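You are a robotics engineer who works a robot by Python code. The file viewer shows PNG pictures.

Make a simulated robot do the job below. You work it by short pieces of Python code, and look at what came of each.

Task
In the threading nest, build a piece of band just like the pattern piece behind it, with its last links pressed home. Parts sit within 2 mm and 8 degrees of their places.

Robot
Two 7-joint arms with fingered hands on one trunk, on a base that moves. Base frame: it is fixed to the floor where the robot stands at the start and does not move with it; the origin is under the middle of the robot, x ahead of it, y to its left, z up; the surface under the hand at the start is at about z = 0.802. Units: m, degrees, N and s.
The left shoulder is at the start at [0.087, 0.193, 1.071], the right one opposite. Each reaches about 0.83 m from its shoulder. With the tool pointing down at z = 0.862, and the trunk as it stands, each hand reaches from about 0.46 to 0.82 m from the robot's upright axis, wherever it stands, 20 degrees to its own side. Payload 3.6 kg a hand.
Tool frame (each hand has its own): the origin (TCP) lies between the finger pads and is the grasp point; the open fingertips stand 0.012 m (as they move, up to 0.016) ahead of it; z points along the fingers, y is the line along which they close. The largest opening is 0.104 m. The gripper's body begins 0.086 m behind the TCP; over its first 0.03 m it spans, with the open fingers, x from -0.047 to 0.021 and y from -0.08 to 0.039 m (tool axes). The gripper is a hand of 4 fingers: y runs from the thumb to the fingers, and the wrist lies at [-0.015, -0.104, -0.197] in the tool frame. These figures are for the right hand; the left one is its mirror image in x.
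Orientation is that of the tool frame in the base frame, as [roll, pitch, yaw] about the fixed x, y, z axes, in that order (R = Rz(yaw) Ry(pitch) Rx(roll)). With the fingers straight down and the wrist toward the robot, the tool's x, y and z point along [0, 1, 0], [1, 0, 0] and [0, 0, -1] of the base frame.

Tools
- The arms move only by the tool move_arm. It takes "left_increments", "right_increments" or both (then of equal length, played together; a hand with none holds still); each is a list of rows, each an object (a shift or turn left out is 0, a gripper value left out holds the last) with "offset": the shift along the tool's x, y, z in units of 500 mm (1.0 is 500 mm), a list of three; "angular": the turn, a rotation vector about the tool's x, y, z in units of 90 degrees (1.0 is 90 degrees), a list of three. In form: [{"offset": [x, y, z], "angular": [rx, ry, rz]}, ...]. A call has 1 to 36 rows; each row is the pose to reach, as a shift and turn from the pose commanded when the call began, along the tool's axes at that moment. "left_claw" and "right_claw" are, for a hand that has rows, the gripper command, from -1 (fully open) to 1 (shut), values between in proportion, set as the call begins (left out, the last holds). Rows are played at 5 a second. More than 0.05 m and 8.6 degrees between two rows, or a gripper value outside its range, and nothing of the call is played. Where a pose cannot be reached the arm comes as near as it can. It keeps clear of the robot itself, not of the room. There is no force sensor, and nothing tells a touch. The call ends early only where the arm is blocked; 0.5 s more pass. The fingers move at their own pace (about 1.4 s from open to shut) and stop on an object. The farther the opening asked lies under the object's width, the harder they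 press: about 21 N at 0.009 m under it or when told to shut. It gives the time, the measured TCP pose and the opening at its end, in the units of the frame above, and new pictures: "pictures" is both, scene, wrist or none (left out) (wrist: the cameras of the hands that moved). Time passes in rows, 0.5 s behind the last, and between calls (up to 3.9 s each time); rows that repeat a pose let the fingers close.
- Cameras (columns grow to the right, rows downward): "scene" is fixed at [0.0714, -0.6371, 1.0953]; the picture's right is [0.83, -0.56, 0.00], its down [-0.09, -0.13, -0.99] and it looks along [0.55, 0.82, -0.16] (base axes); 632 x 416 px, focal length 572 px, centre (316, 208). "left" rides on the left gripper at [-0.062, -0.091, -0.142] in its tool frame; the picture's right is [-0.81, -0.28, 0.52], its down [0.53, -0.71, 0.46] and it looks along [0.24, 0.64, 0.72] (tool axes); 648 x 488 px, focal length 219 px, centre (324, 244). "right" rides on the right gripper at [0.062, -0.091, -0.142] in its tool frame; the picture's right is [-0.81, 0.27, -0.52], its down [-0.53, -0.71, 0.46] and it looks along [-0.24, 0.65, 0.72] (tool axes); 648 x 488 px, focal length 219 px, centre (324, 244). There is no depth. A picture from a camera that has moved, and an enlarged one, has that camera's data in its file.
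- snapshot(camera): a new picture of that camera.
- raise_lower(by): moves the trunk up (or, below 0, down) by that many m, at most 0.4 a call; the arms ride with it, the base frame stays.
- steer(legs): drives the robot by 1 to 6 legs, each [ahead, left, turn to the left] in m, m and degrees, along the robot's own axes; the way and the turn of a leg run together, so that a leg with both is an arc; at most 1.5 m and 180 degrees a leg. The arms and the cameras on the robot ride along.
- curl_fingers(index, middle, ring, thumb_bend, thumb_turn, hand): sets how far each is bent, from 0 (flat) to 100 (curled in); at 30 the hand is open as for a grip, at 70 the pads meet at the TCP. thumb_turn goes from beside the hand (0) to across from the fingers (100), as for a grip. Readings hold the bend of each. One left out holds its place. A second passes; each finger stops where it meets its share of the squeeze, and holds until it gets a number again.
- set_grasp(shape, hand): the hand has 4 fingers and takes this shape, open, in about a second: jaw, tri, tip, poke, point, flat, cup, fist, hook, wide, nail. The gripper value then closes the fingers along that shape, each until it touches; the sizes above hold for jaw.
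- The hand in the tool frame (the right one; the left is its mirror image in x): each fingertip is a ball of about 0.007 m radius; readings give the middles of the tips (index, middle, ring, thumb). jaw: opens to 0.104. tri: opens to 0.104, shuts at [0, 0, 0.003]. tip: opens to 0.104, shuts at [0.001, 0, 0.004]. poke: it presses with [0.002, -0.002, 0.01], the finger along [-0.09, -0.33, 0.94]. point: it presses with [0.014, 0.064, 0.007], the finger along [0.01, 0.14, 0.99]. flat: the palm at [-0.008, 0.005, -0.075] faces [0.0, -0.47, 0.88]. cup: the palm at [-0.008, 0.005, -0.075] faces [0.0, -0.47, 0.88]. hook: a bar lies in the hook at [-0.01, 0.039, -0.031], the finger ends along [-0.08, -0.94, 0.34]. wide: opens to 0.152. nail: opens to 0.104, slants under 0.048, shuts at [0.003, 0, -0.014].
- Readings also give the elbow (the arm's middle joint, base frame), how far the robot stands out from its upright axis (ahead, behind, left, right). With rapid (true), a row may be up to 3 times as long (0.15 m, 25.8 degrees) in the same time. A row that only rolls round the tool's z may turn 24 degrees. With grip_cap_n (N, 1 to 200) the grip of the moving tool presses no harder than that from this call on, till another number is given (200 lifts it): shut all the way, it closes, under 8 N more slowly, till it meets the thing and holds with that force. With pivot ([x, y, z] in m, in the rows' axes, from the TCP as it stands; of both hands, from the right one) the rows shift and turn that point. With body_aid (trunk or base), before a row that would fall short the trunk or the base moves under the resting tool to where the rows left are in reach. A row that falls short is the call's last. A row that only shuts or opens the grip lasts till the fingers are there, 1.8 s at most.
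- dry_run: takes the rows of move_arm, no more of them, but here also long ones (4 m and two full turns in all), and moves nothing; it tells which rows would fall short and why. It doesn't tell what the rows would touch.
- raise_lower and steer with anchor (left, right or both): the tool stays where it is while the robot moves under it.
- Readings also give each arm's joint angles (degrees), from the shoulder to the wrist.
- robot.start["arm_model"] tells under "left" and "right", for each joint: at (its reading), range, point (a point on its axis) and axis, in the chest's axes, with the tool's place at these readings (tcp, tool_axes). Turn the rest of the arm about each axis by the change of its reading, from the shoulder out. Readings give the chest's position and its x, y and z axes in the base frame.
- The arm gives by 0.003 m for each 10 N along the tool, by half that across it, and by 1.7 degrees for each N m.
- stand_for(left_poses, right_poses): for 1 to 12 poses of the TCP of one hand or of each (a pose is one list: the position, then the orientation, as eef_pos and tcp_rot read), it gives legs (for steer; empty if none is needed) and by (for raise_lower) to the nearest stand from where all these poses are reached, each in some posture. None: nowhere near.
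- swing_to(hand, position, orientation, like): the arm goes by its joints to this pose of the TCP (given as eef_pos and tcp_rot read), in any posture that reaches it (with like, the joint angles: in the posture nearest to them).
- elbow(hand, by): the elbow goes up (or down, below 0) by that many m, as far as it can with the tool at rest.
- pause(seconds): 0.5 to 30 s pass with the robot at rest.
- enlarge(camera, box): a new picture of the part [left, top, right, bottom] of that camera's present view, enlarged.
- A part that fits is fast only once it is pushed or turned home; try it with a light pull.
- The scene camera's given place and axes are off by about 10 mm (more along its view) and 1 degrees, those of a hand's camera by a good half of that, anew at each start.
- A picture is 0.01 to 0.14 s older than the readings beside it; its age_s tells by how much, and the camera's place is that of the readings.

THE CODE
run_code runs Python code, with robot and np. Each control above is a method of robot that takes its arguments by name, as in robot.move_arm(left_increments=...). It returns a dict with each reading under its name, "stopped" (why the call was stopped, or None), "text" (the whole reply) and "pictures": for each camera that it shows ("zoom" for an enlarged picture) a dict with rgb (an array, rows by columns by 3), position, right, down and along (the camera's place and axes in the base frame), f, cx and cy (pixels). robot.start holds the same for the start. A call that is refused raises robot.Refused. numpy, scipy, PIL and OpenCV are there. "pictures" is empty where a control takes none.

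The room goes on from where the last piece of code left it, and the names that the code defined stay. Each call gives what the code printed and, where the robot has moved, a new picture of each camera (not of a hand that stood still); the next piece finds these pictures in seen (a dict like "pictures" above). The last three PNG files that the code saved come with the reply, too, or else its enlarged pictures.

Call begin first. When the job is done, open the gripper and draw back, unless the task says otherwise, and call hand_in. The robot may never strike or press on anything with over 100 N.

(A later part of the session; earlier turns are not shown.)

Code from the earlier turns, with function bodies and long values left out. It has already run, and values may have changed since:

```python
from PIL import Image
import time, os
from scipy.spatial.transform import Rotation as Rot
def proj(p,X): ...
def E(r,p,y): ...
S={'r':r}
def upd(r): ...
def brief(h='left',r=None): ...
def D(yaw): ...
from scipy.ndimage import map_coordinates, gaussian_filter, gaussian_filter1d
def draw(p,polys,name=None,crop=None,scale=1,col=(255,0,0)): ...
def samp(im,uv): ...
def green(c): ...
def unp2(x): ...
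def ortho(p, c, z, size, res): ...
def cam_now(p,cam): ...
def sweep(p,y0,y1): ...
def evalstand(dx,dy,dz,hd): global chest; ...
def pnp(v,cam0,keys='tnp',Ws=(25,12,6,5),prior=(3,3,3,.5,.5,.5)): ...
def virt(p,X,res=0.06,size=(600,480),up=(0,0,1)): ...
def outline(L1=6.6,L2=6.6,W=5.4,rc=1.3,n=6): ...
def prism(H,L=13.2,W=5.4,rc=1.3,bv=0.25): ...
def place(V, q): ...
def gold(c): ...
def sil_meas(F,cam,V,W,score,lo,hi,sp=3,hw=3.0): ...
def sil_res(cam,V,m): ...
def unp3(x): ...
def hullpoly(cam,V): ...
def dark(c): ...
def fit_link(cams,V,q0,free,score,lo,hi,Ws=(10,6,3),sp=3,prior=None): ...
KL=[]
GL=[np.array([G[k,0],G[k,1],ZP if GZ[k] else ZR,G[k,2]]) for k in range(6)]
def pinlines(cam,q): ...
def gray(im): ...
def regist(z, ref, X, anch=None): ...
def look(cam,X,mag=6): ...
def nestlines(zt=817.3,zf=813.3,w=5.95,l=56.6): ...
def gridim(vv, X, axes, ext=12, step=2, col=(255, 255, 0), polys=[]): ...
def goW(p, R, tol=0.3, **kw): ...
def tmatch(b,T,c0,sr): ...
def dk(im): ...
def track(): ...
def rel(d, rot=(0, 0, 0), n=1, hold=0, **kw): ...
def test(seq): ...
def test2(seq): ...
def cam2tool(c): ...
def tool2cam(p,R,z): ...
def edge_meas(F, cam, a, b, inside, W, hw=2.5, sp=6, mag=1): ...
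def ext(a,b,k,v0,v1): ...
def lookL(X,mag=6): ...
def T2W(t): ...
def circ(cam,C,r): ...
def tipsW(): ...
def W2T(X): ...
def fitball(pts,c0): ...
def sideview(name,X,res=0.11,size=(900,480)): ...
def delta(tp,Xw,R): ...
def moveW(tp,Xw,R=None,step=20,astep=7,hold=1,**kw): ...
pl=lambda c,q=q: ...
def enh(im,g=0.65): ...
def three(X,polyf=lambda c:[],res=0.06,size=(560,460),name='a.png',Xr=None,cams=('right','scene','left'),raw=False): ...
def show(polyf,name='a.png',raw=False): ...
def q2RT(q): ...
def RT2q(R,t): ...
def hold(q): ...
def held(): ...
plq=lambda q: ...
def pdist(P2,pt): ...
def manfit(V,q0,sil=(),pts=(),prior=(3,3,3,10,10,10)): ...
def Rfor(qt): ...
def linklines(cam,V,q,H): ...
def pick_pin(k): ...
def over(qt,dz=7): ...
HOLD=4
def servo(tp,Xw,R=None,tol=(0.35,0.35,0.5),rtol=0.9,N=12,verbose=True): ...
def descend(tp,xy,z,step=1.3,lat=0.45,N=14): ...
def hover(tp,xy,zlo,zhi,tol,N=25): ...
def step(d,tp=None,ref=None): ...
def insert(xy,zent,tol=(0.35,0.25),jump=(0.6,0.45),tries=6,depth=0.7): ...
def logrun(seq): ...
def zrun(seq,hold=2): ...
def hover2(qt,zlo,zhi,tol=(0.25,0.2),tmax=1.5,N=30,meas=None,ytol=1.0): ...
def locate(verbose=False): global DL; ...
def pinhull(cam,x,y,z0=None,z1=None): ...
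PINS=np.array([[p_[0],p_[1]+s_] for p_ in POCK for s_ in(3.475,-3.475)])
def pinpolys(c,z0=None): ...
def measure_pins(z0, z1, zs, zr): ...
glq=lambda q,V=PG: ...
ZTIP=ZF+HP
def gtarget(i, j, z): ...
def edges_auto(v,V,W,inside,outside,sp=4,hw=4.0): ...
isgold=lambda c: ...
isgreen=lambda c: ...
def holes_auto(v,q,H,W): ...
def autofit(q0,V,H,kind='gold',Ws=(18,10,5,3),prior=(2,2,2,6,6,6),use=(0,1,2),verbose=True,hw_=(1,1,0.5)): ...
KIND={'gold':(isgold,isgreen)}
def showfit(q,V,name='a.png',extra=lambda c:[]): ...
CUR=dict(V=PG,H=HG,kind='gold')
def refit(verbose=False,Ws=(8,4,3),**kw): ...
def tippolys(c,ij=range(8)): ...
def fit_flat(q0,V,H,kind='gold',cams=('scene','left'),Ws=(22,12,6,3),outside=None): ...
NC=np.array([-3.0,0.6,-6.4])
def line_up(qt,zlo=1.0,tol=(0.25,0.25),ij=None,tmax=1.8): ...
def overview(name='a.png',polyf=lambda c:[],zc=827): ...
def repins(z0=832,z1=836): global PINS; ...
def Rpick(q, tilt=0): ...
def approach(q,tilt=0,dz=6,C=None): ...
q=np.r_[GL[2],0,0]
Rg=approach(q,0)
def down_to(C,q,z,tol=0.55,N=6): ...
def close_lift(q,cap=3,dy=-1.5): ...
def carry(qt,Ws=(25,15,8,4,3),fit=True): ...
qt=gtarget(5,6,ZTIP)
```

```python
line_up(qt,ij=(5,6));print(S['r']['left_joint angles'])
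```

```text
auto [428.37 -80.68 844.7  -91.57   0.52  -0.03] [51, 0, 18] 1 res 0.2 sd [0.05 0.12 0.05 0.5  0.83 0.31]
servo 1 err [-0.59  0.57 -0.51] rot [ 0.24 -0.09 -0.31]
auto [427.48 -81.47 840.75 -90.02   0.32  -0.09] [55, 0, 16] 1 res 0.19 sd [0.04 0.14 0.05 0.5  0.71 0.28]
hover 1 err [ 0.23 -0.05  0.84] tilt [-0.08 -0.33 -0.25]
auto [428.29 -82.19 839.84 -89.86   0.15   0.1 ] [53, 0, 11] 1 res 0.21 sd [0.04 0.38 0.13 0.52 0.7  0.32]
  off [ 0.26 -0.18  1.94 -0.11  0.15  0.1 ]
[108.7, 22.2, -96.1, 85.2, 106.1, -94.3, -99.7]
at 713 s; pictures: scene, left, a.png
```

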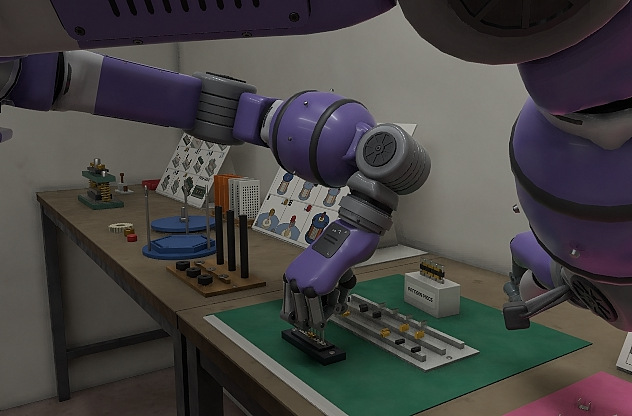

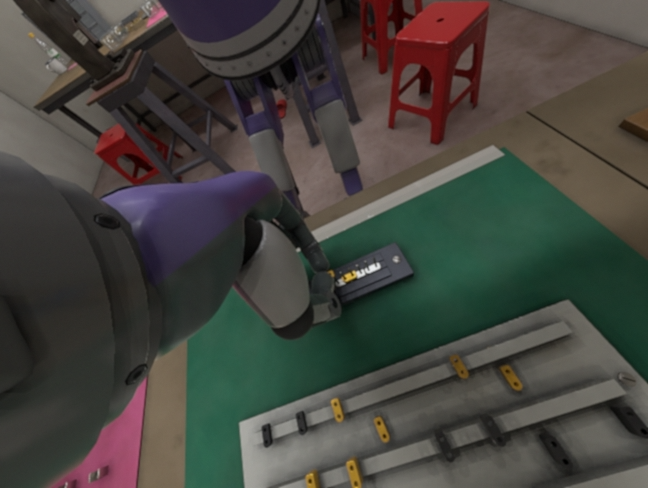

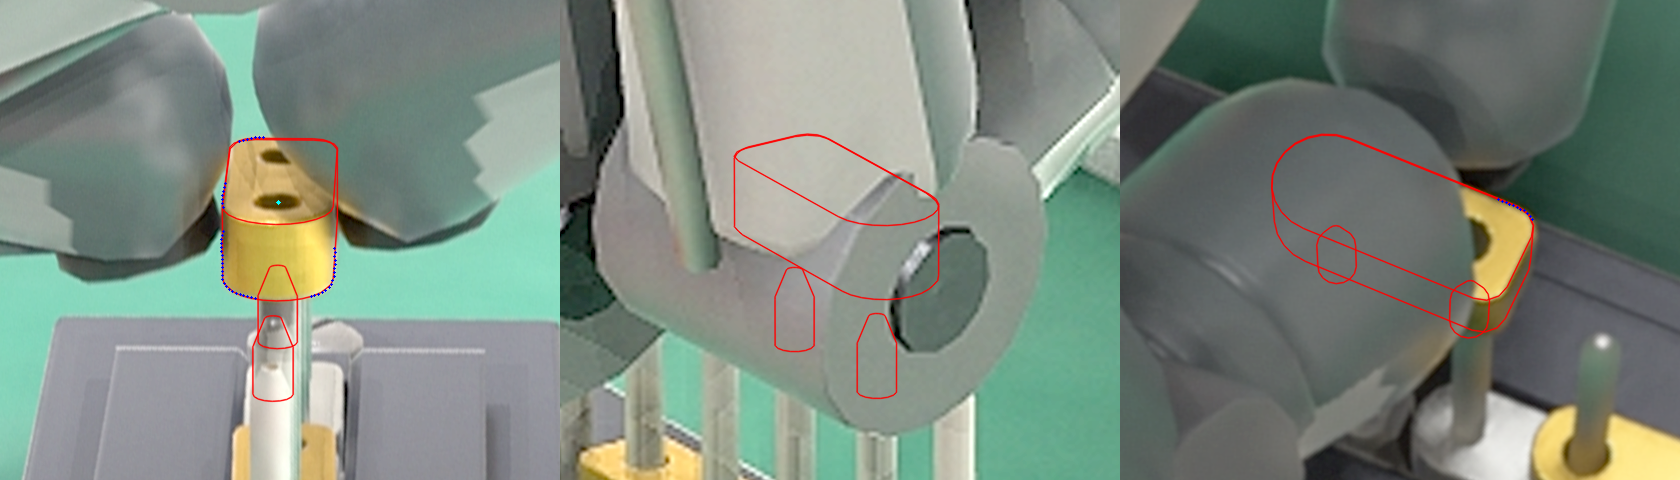

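```python
S['ht']=S['ht']+S['Rw'].T@np.array([0,0.12,0])
ok=hover2(qt,ZTIP+1.0,ZTIP+2.1,tol=(0.17,0.2),tmax=1.8,N=40)
if ok:
    step((0,0,-5.5));brief()
q0=held();three(q0[:3]+[0,0,1],lambda c:glq(q0)(c),res=0.05,size=(560,480))
```

```text
hover 3 err [ 0.11 -0.07  0.01] tilt [-0.05  0.56 -0.1 ]
[ 0.   0.  -5.5] -> [-0.54  0.17 -5.27]
left t 717.7 pos [0.4235, -0.0841, 0.825] rot [-171.1, 10.3, -86.7] w 0.0003 tips [-0.0038, 0.0052, -0.0139] [-0.002, -0.0115, -0.0151] stop None
at 718 s; pictures: scene, left, a.png
```

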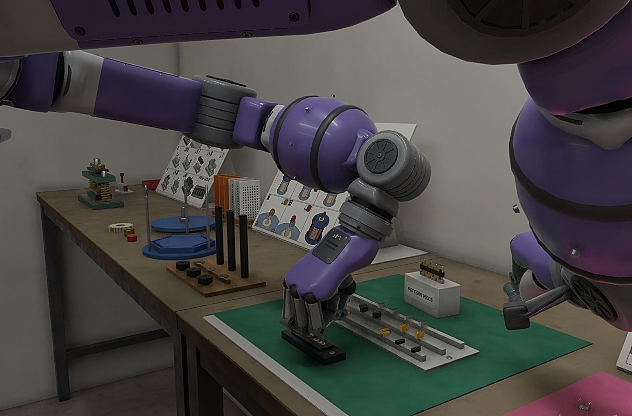

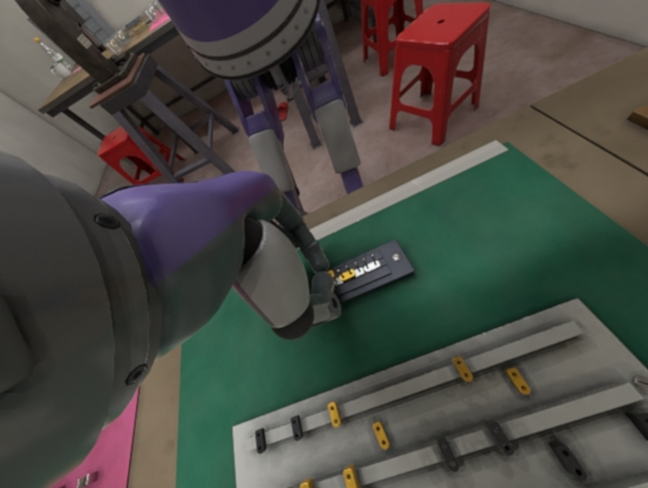

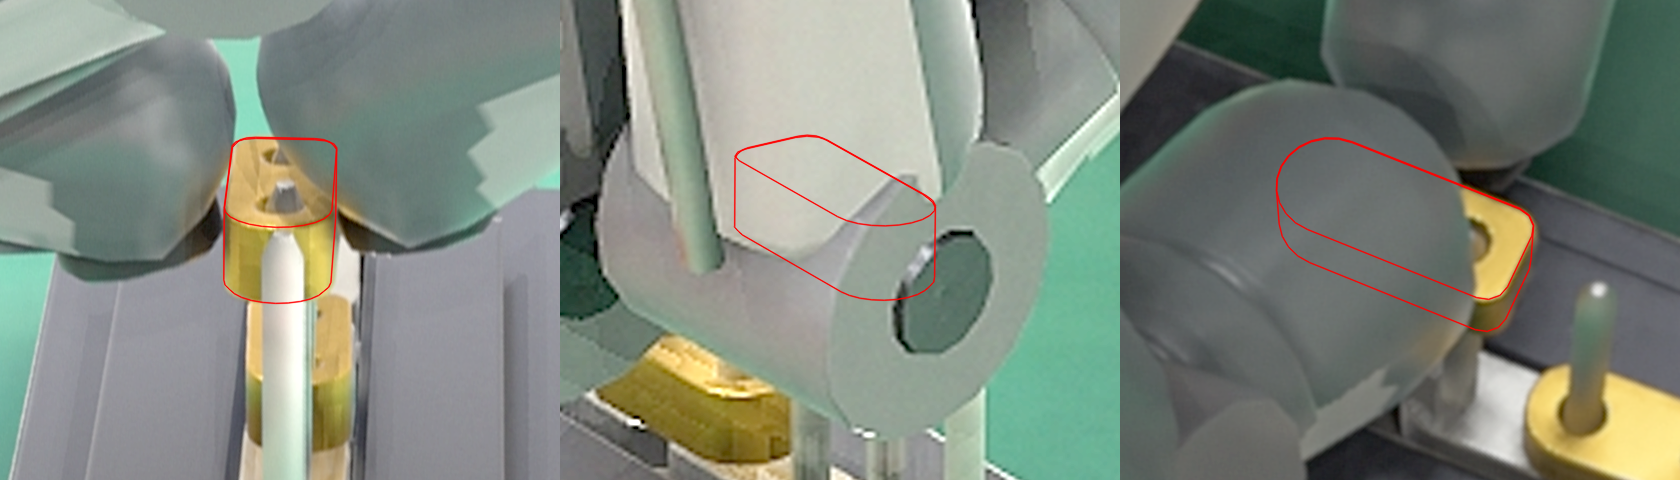

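```python
def release(up=22,claw=0.75):
    rel((0,0,0),claw=claw,hold=6);rel((0,0,up),n=4,hold=1);locate()
    moveW(NC,[440,-105,880],D(-88),hold=HOLD);overview('c.png')
release();repins()
q=np.r_[GL[1],0,0];Rg=approach(q,0);down_to(NC,q,q[2]+2.5,0.8);down_to(NC,q,q[2]+0.6)
close_lift(q)
qt=gtarget(1,2,ZTIP);carry(qt)
```

```text
pins dy [-0.   -0.   -0.   -0.   -0.09 -0.23  0.58  0.53] gaps [7.05 6.72 6.87 7.38 7.05 6.68 7.13]
servo 4 err [-0.37  0.36  0.09] rot [ 0.06 -0.09  0.  ]
down 1 [-0.36 -0.35 -0.53] 0.53
down 3 [-0.37 -0.37 -0.5 ] 0.5
left t 739.0 pos [0.5119, -0.026, 0.81] rot [180.0, -0.2, 2.1] w 0.0001 tips [-0.0044, 0.005, -0.0131] [-0.0022, -0.0108, -0.015] stop None
left t 741.5 pos [0.5127, -0.0273, 0.8571] rot [180.0, -0.2, 2.1] w 0.0001 tips [-0.0044, 0.005, -0.0131] [-0.0022, -0.0108, -0.015] stop None
auto [426.67 -54.22 846.64 -89.1    0.2   -4.52] [56, 55, 21] 1 res 0.27 sd [0.02 0.06 0.03 0.33 0.61 0.32]
[-2.38 -1.18 -4.91]
at 746 s; pictures: scene, left, c.png, b.png
```

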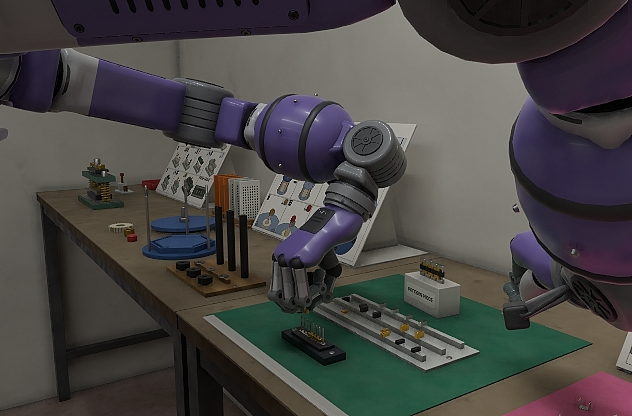

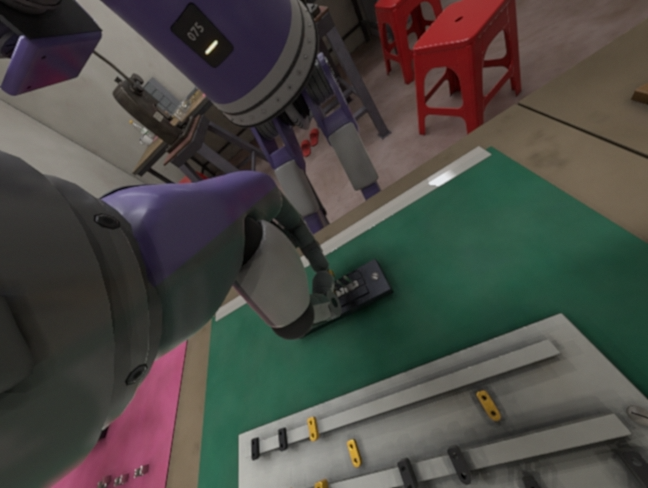

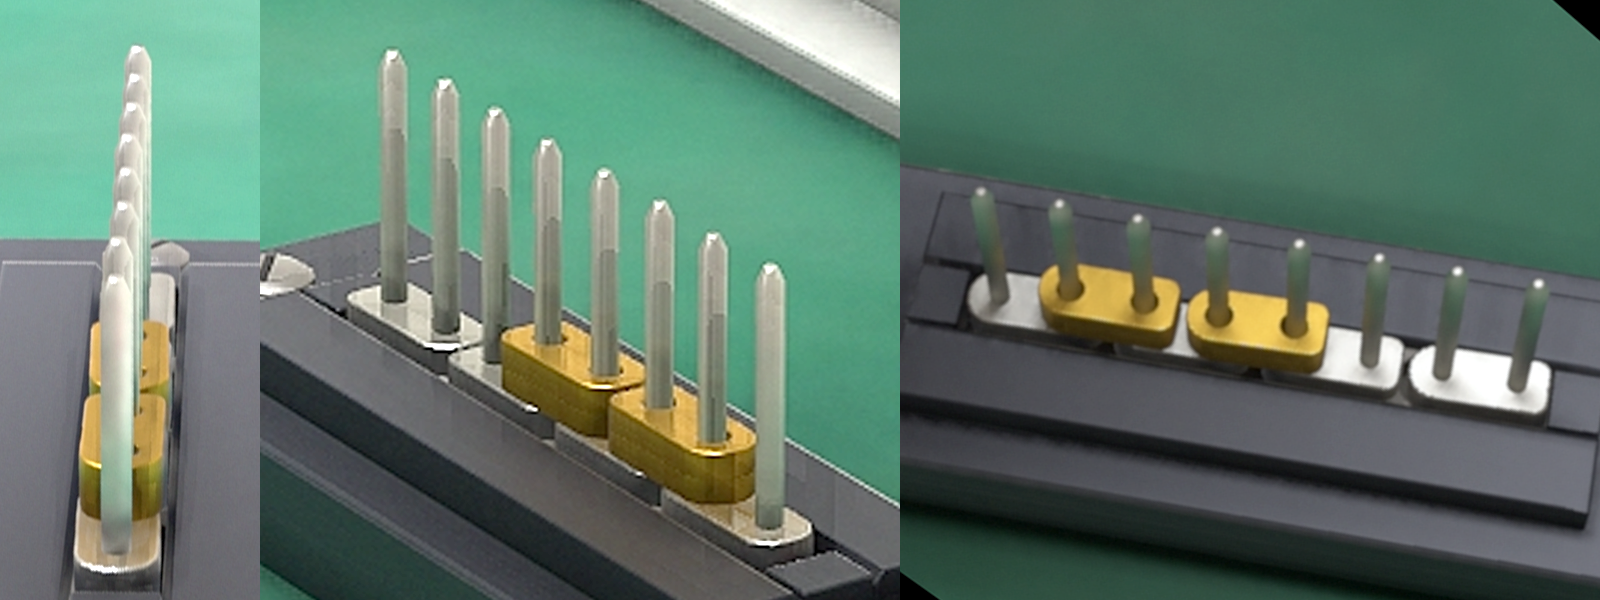

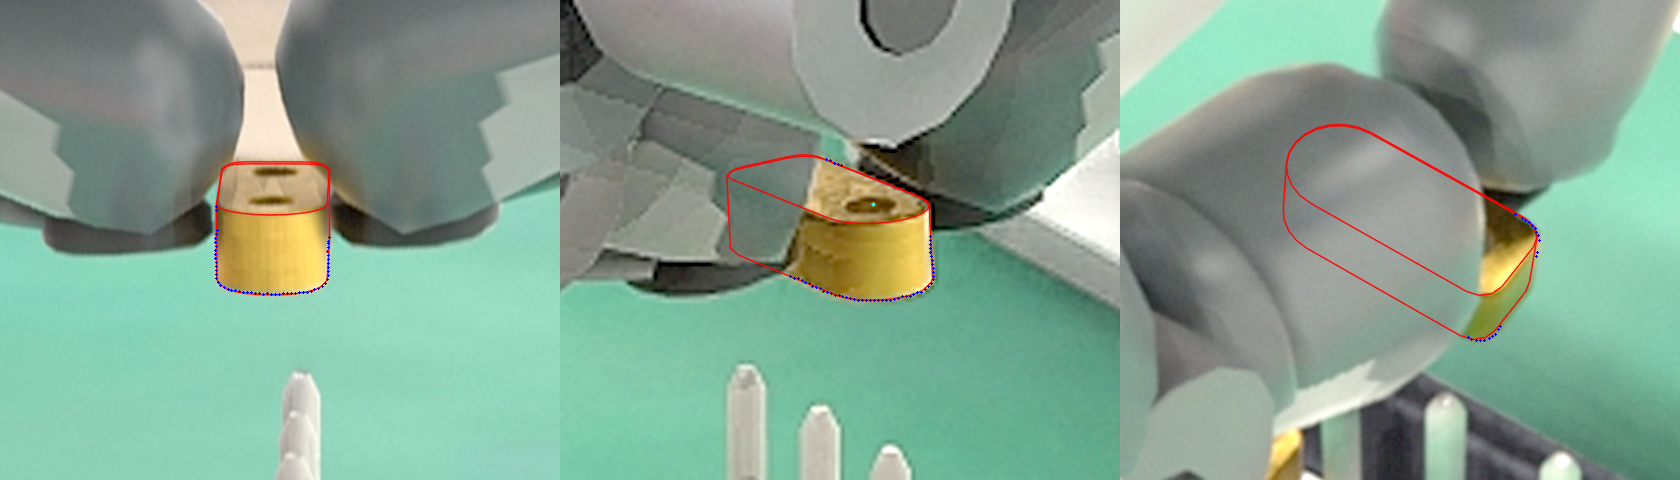

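```python
def thread(qt,ij,depth=5.5,tol=(0.2,0.22),zlo=1.0):
    line_up(qt,zlo=zlo,tol=tol,ij=ij);os.replace('a.png','b.png')
    qh=held();ok=np.all(np.abs(qh[:2]-qt[:2])<np.array(tol)+0.1) and np.abs(qh[3:]-qt[3:]).max()<2.3 and 0.5<qh[2]-qt[2]<2.6 and S['fitsd'][:3].max()<0.2
    if not ok: print('NOT lined up',S['fitsd']);return False
    step((0,0,-depth));brief()
    q0=held();three(q0[:3]+[0,0,1],lambda c:glq(q0,CUR['V'])(c),res=0.05,size=(560,420));return True
thread(qt,(1,2))
```

```text
auto [427.6  -53.13 843.99 -89.34   1.23   0.71] [63, 50, 10] 2 res 0.31 sd [0.04 0.05 0.02 0.4  0.62 0.22]
servo 1 err [ 0.03 -0.04 -0.31] rot [-0.27  0.04 -0.12]
auto [428.04 -53.81 840.88 -89.97  -0.08  -0.1 ] [51, 49, 9] 3 res 0.16 sd [0.04 0.05 0.02 0.4  0.62 0.24]
hover 9 err [-0.01  0.04  0.83] tilt [-0.24 -1.05 -0.23]
auto [427.93 -53.9  839.76 -89.96   0.73  -0.43] [45, 40, 5] 2 res 0.17 sd [0.04 0.06 0.03 0.43 0.68 0.3 ]
  off [-0.04 -0.05  1.86 -0.23  0.73 -0.43]
[ 0.   0.  -5.5] -> [-0.1  -0.08 -3.13]
left t 759.2 pos [0.4241, -0.0565, 0.8287] rot [-179.6, 3.2, -89.0] w 0.0001 tips [-0.0044, 0.005, -0.0131] [-0.0022, -0.0108, -0.015] stop None
at 759 s; pictures: scene, left, b.png, a.png
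```

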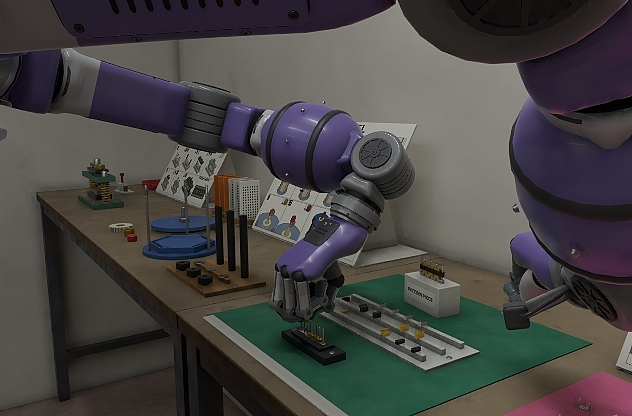

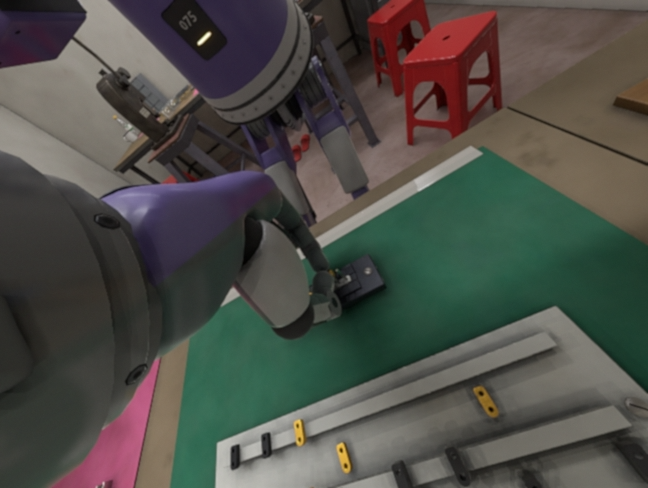

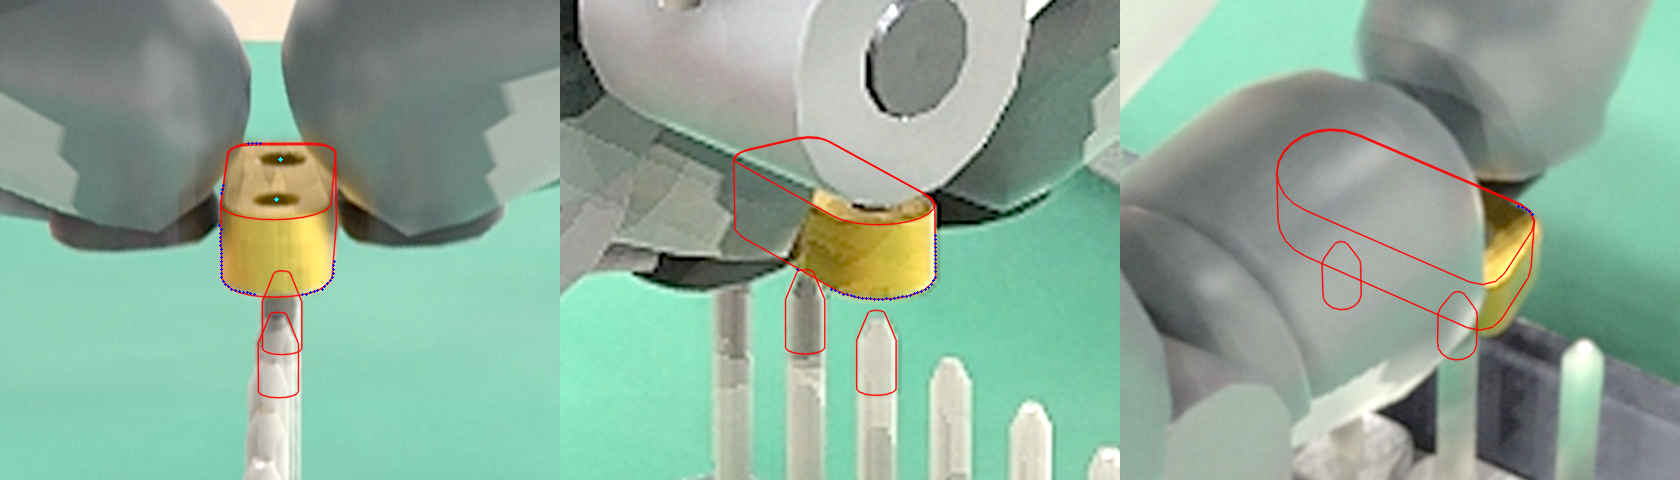

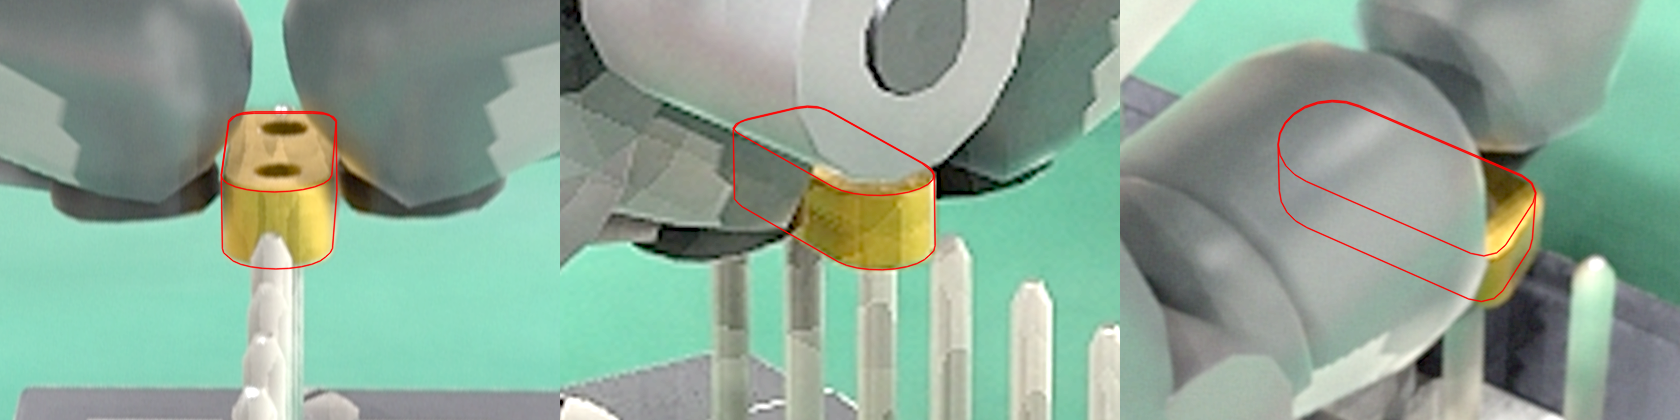

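```python
step((0,0,-2));release()
def pin_off(z,z0,z1,res=0.05):
    v=virt(z,np.array([428,-68.3,833])*1e-3,res,(1300,800));F=v['rgb'].astype(np.float32);o=[]
    for x,y in PINS:
        Z=np.linspace(z0,z1,20);uv=proj(v,np.c_[np.full(20,x),np.full(20,y),Z]*1e-3);s_=np.arange(-40,40.1,0.5)
        pr=samp(F,uv[:,None]+s_[None,:,None]*np.array([1,0])).mean(0);g=np.linalg.norm(np.gradient(gaussian_filter1d(pr,2.5,axis=0),axis=0),axis=1)
        sc=[max(np.sqrt(g[80+k-w]*g[80+k+w]) for w in(38,39,40,41,42)) for k in range(-30,31)];k=np.argmax(sc)-30
        p0=proj(v,np.array([x,y,834])*1e-3)[0];o.append([k*0.5,proj(v,np.array([x+1,y,834])*1e-3)[0]-p0,proj(v,np.array([x,y+1,834])*1e-3)[0]-p0])
    return np.array(o)
def repins(z0=832,z1=836):
    zr,zs,zl=S['ov'];a=pin_off(zs,z0,z1);b=pin_off(zl,z0,z1)
    def sol(bias): return np.array([np.linalg.solve([a[k,1:],b[k,1:]],[a[k,0],b[k,0]-bias]) for k in range(8)])
    m0=(PINS+sol(0))[:,0].mean();m1=(PINS+sol(1))[:,0].mean();bias=(427.95-m0)/(m1-m0)
    PINS[:]+=sol(bias);print('left bias mm',round(bias*0.05,2),'x',PINS[:,0],'y',PINS[:,1],'gaps',-np.diff(PINS[:,1]))
repins()
moveW(NC,[480,-60,895],D(-45));upd(robot.set_grasp(shape='tip',hand='left'));rel((0,0,0),claw=0.7,hold=12,cap=4);upd(robot.pause(seconds=1.5));brief();locate()
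TC=np.array([-0.5,1.5,11.8])
q=np.r_[KL[3],0,0];Rg=approach(q,0,dz=10,C=TC);down_to(TC,q,q[2]+3,0.8);down_to(TC,q,q[2]+0.7);brief()
PK=prism(7.3,13.1,5.45,1.25);HK=7.3
three(q[:3]+[0,4,7],lambda c:glq(q,PK)(c),res=0.08,size=(560,420))
```

```text
[ 0  0 -2] -> [-0.92  0.51 -5.11]
left bias mm 0.26 x [427.81 427.75 428.01 428.05 428.04 428.1  427.88 427.97] y [-43.42 -50.39 -57.32 -64.25 -71.28 -78.23 -85.45 -92.43] gaps [6.97 6.93 6.93 7.03 6.95 7.21 6.98]
left t 774.0 pos [0.4776, -0.063, 0.8871] rot [-179.4, 0.0, -45.1] w 0.0152 tips [0.0002, 0.0149, 0.0043] [0.0004, -0.016, 0.0033] stop None
servo 2 err [ 0.25 -0.69 -0.13] rot [-0.28 -0.35  0.03]
down 1 [-0.51  0.05 -0.68] 0.68
down 2 [0.09 0.9  0.07] -0.07
left t 782.9 pos [0.5409, -0.0541, 0.8286] rot [179.8, -0.6, 1.8] w 0.0152 tips [0.0002, 0.0149, 0.0043] [0.0004, -0.016, 0.0033] stop None
at 783 s; pictures: scene, left, c.png, a.png
```

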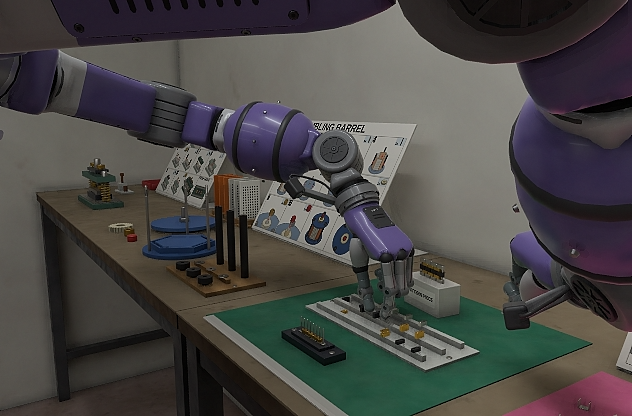

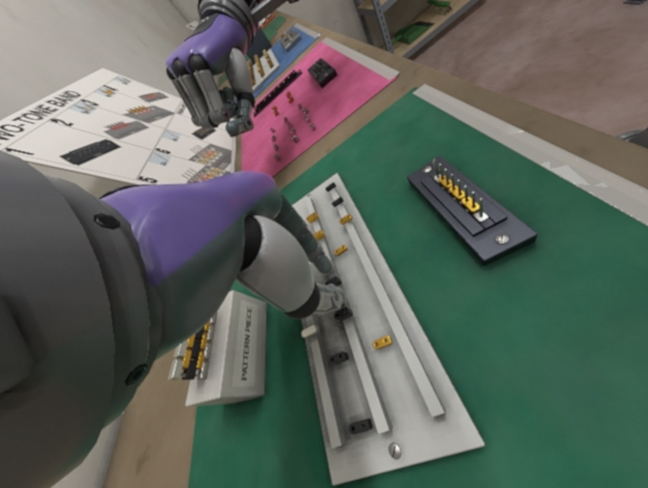

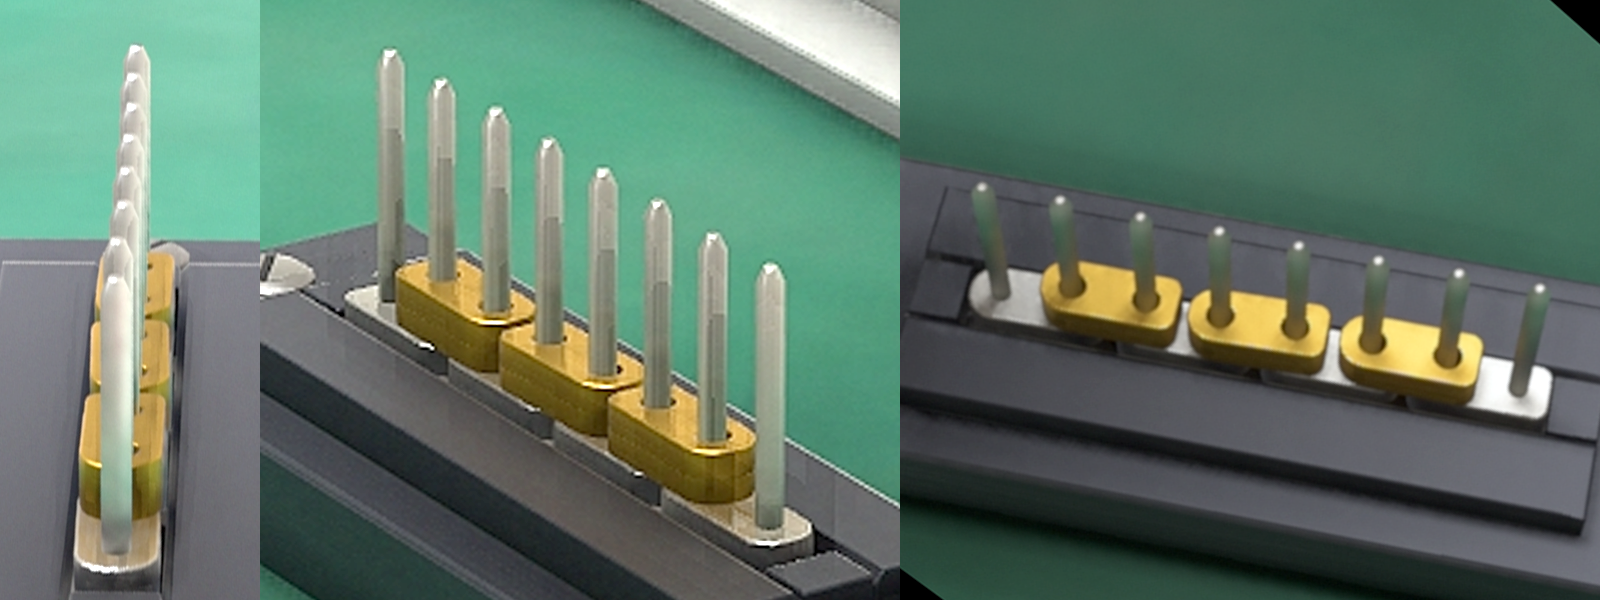

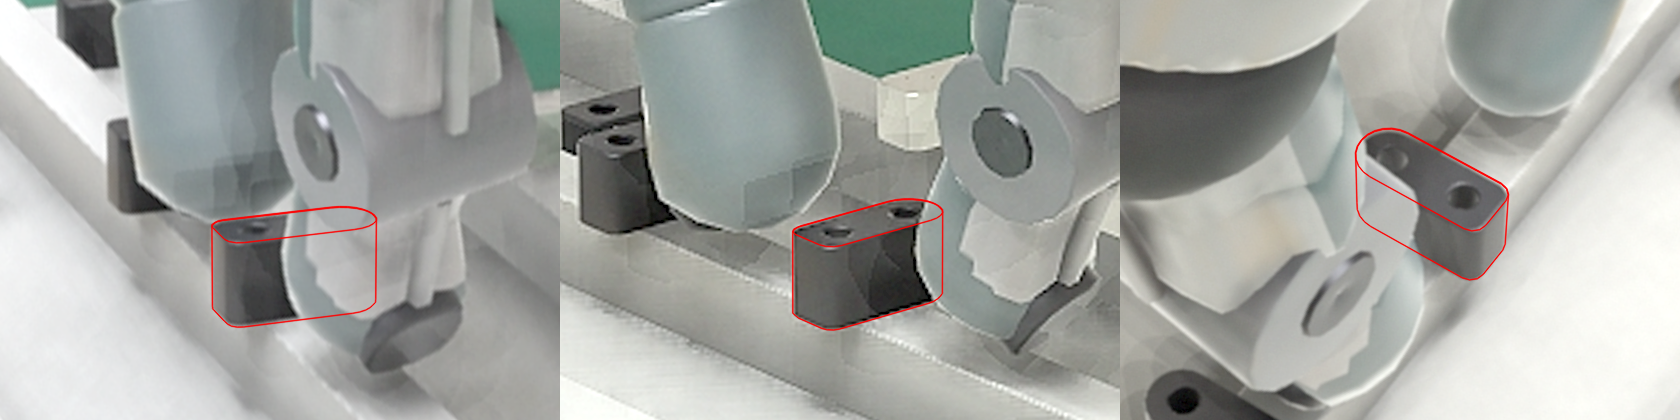

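```python
close_lift(q,cap=4,dy=1.5)
q2=np.r_[KL[2],0,0];three(q2[:3]+[0,0,4],lambda c:glq(q2,PK)(c),res=0.06,size=(400,300),name='c.png',cams=('right','scene'))
isblack=lambda c:(c.mean(-1)<50)&(green(c)<0.06)
KIND['black']=(isblack,isgreen);CUR=dict(V=PK,H=HK,kind='black')
qt=gtarget(0,1,ZTIP);carry(qt,fit=False)
q0=held();three(q0[:3]+[0,0,3],glq(q0,PK),res=0.05,size=(560,480),raw=True)
for v in S['vs'][:2]:print(v['rgb'][[250,270,290],280],v['rgb'][420,100])
```

```text
left t 785.7 pos [0.543, -0.0545, 0.8296] rot [179.8, -0.7, 1.9] w 0.0 tips [-0.0021, 0.001, 0.0032] [0.001, -0.0059, 0.003] stop None
left t 788.3 pos [0.5424, -0.0552, 0.8749] rot [179.8, -0.6, 1.8] w 0.0 tips [-0.0026, 0.0033, 0.004] [0.0016, -0.004, 0.0029] stop None
[[ 58 111  92]
 [ 58 112  92]
 [ 56 110  90]] [ 53 103  83]
[[33 66 51]
 [32 64 50]
 [31 64 50]] [38 73 57]
at 793 s; pictures: scene, left, c.png, a.png
```

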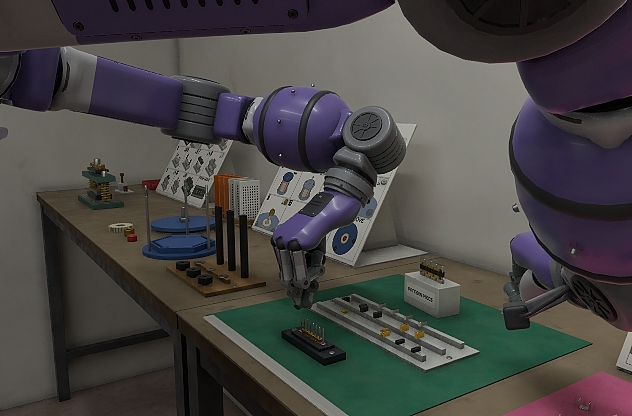

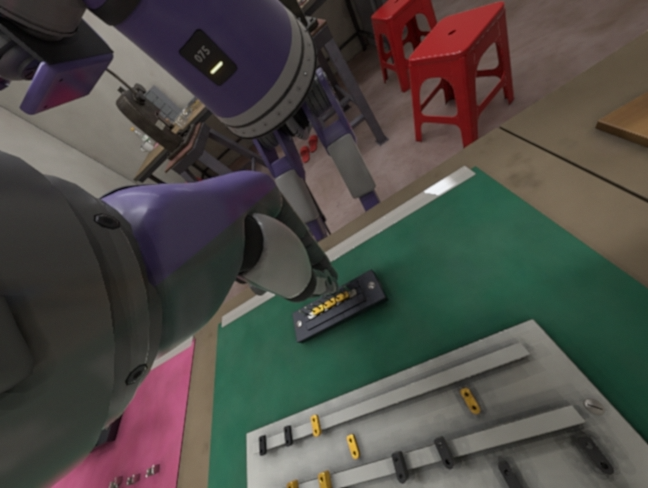

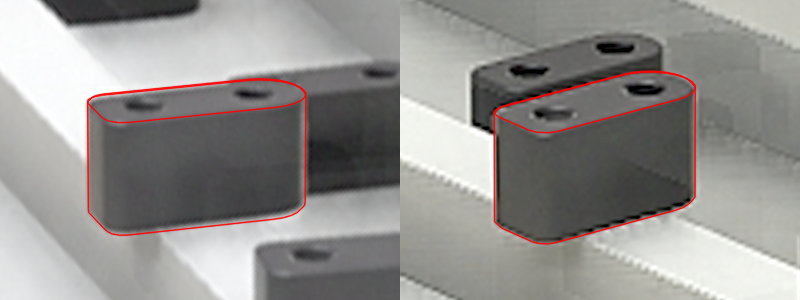

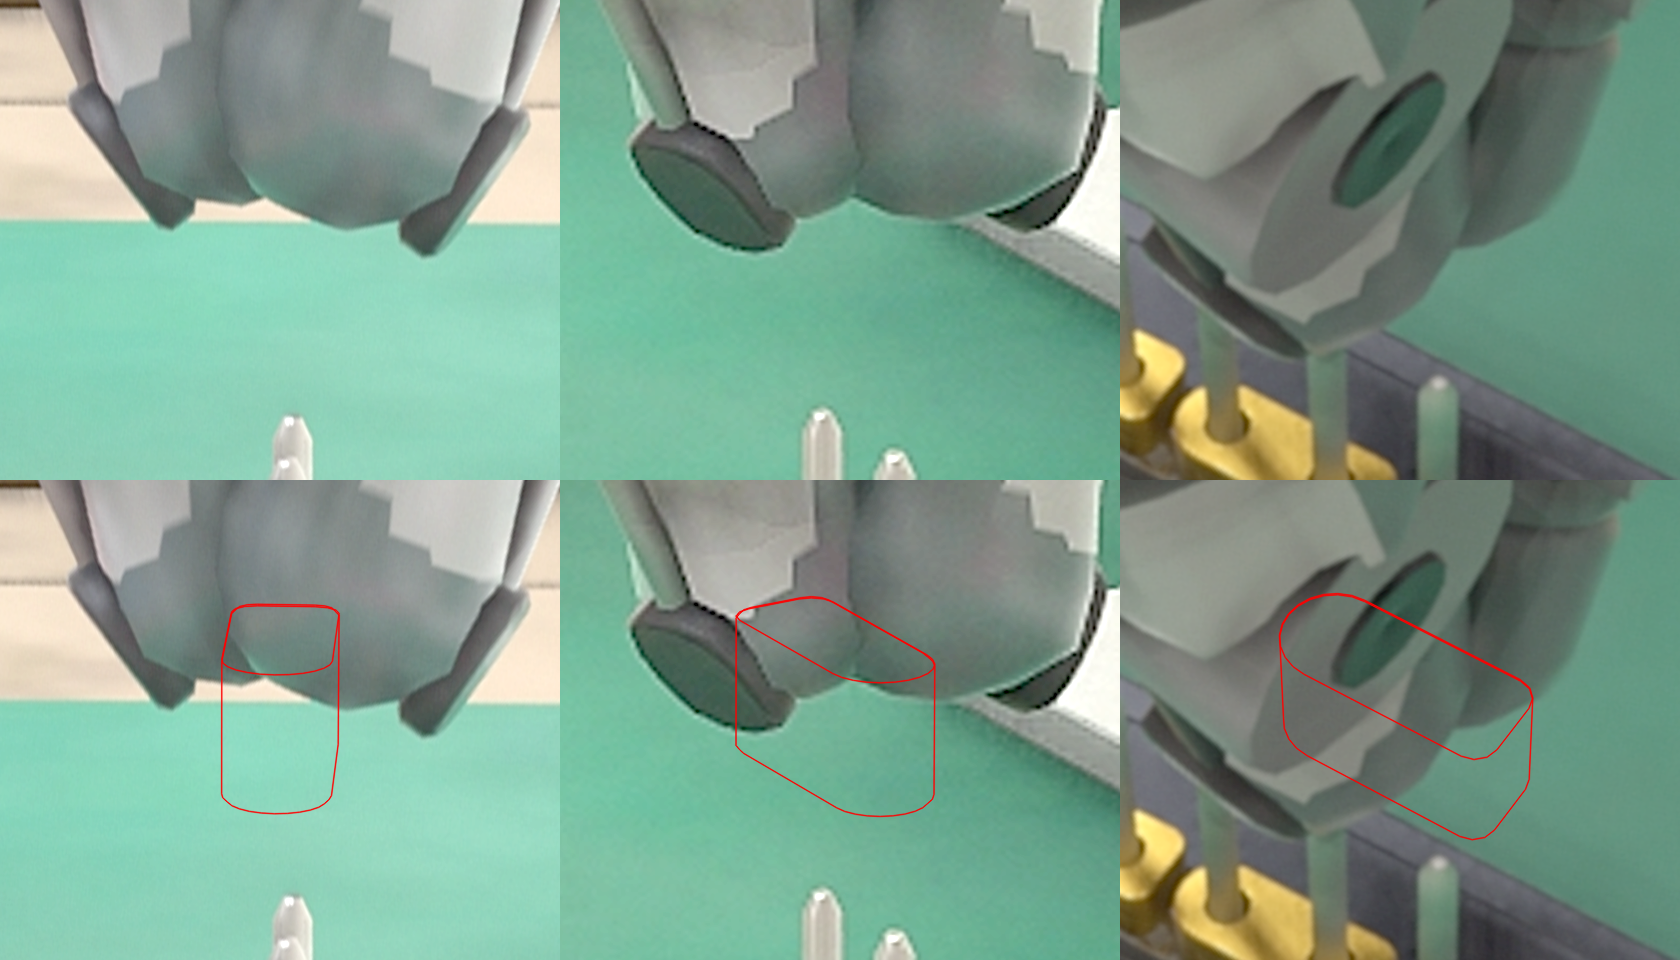

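```python
rel((0,0,35),n=3);locate();moveW(TC,[470,-40,895],D(-45))
upd(robot.set_grasp(shape='nail',hand='left'));rel((0,0,0),claw=0.75,hold=12,cap=3);upd(robot.pause(seconds=1.5));brief();locate()
KIND['blacktray']=(lambda c:c.mean(-1)<62,lambda c:c.mean(-1)>72)
q=fit_flat(np.r_[KL[3],0,0],PK,HK,'blacktray',cams=('right','scene','left'));q=fit_flat(q,PK,HK,'blacktray',cams=('right','scene','left'),Ws=(8,4,3));showfit(q,PK)
```

```text
left t 802.7 pos [0.4688, -0.0386, 0.9061] rot [-179.6, 0.1, -44.8] w 0.0143 tips [-0.0027, 0.0136, -0.0141] [-0.003, -0.015, -0.0162] stop None
auto [543.02 -54.36 815.61  -5.02  -0.2    0.01] [178, 161, 132] 0 res 0.7 sd [0.01 0.01 0.01 0.2  0.1  0.09]
auto [543.03 -54.4  815.61  -4.89  -0.41   0.04] [172, 166, 111] 0 res 0.69 sd [0.01 0.01 0.01 0.2  0.1  0.09]
at 803 s; pictures: scene, left, a.png
```

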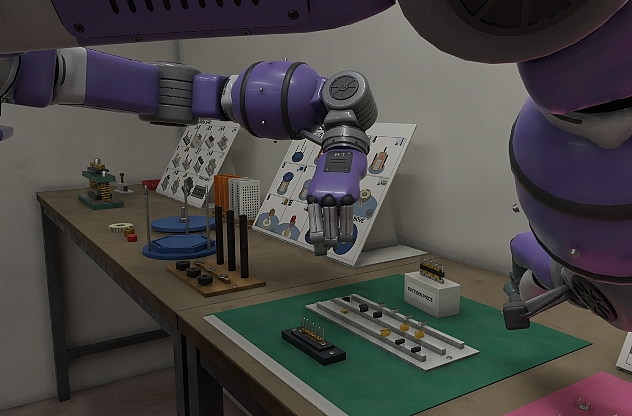

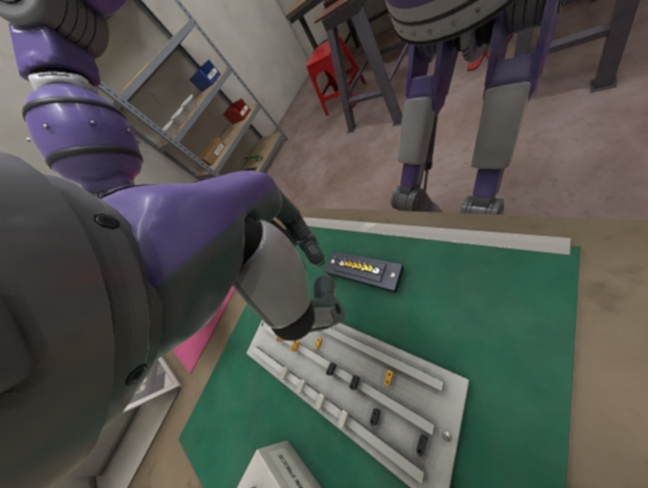

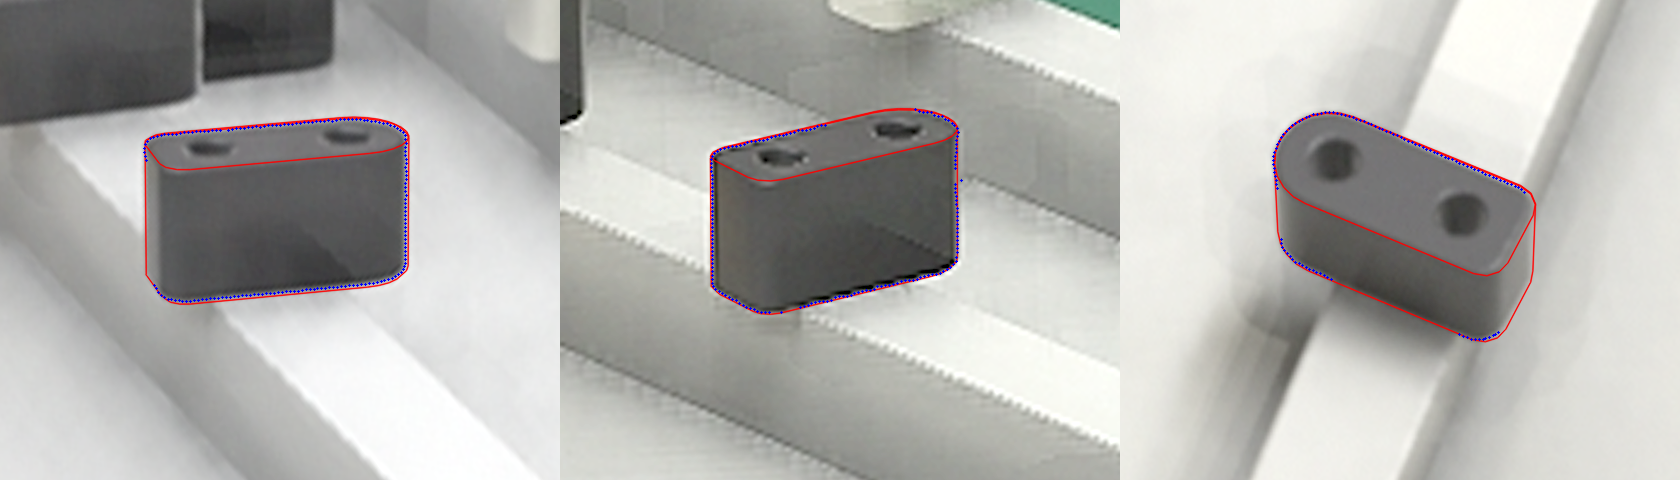

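```python
import inspect
print(q, CUR.keys(), KIND)
brief()
```

```text
[543.03 -54.4  815.61  -4.89  -0.41   0.04] dict_keys(['V', 'H', 'kind']) {'gold': (<function <lambda> at 0x7f46a3000400>, <function <lambda> at 0x7f46a3000540>), 'black': (<function <lambda> at 0x7f46a464ec00>, <function <lambda> at 0x7f46a3000540>), 'blacktray': (<function <lambda> at 0x7f46a3021bc0>, <function <lambda> at 0x7f46a302eac0>)}
left t 802.7 pos [0.4688, -0.0386, 0.9061] rot [-179.6, 0.1, -44.8] w 0.0143 tips [-0.0027, 0.0136, -0.0141] [-0.003, -0.015, -0.0162] stop None
at 803 s; pictures: none, as the robot has not moved
```

```python
locate();q=np.array(q,float);q[4:]=0;KL[3]=q[:4].copy() if len(KL[3])==4 else q.copy()
CUR=dict(V=PK,H=HK,kind='black')
Rg=approach(q,tilt=0,dz=10)
three(q[:3]+[0,0,4],lambda c:glq(q,PK)(c),cams=('scene','left'),raw=True,res=0.07);brief()
```

```text
servo 2 err [ 0.1  -0.51  0.  ] rot [ 0.19 -0.34  0.22]
left t 808.0 pos [0.5454, -0.0555, 0.8187] rot [-179.9, -0.7, -2.7] w 0.0144 tips [-0.0027, 0.0136, -0.0141] [-0.003, -0.015, -0.0162] stop None
at 808 s; pictures: scene, left, a.png
```

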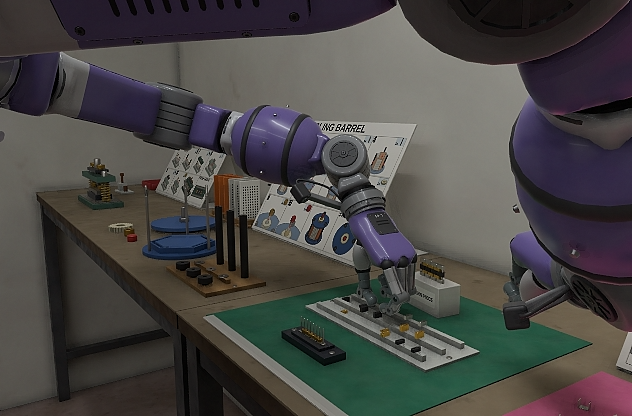

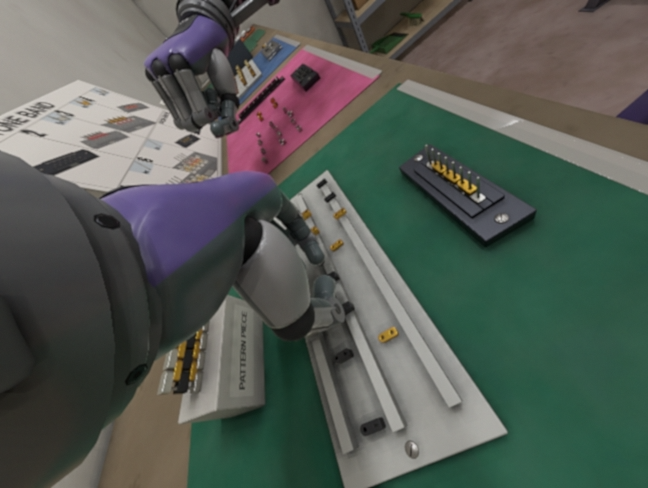

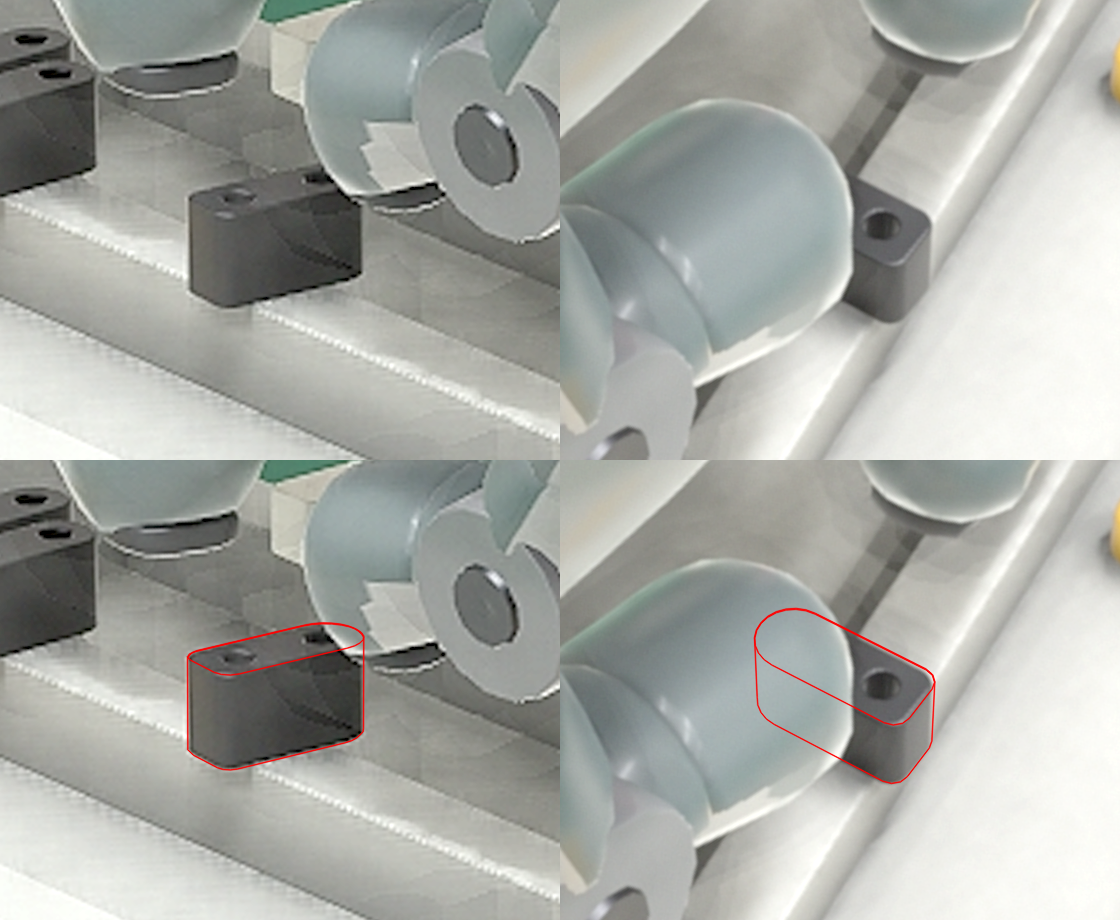

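```python
down_to(NC,q,q[2]+3.5)
three(q[:3]+[0,0,4],lambda c:glq(q,PK)(c),cams=('scene','left'),raw=False,res=0.09,size=(700,500));brief()
```

```text
down 2 [-0.09  0.22  0.02] -0.02
left t 810.2 pos [0.5444, -0.0555, 0.8125] rot [-179.9, -0.7, -2.7] w 0.0144 tips [-0.0027, 0.0136, -0.0141] [-0.003, -0.015, -0.0162] stop None
at 810 s; pictures: scene, left, a.png
```

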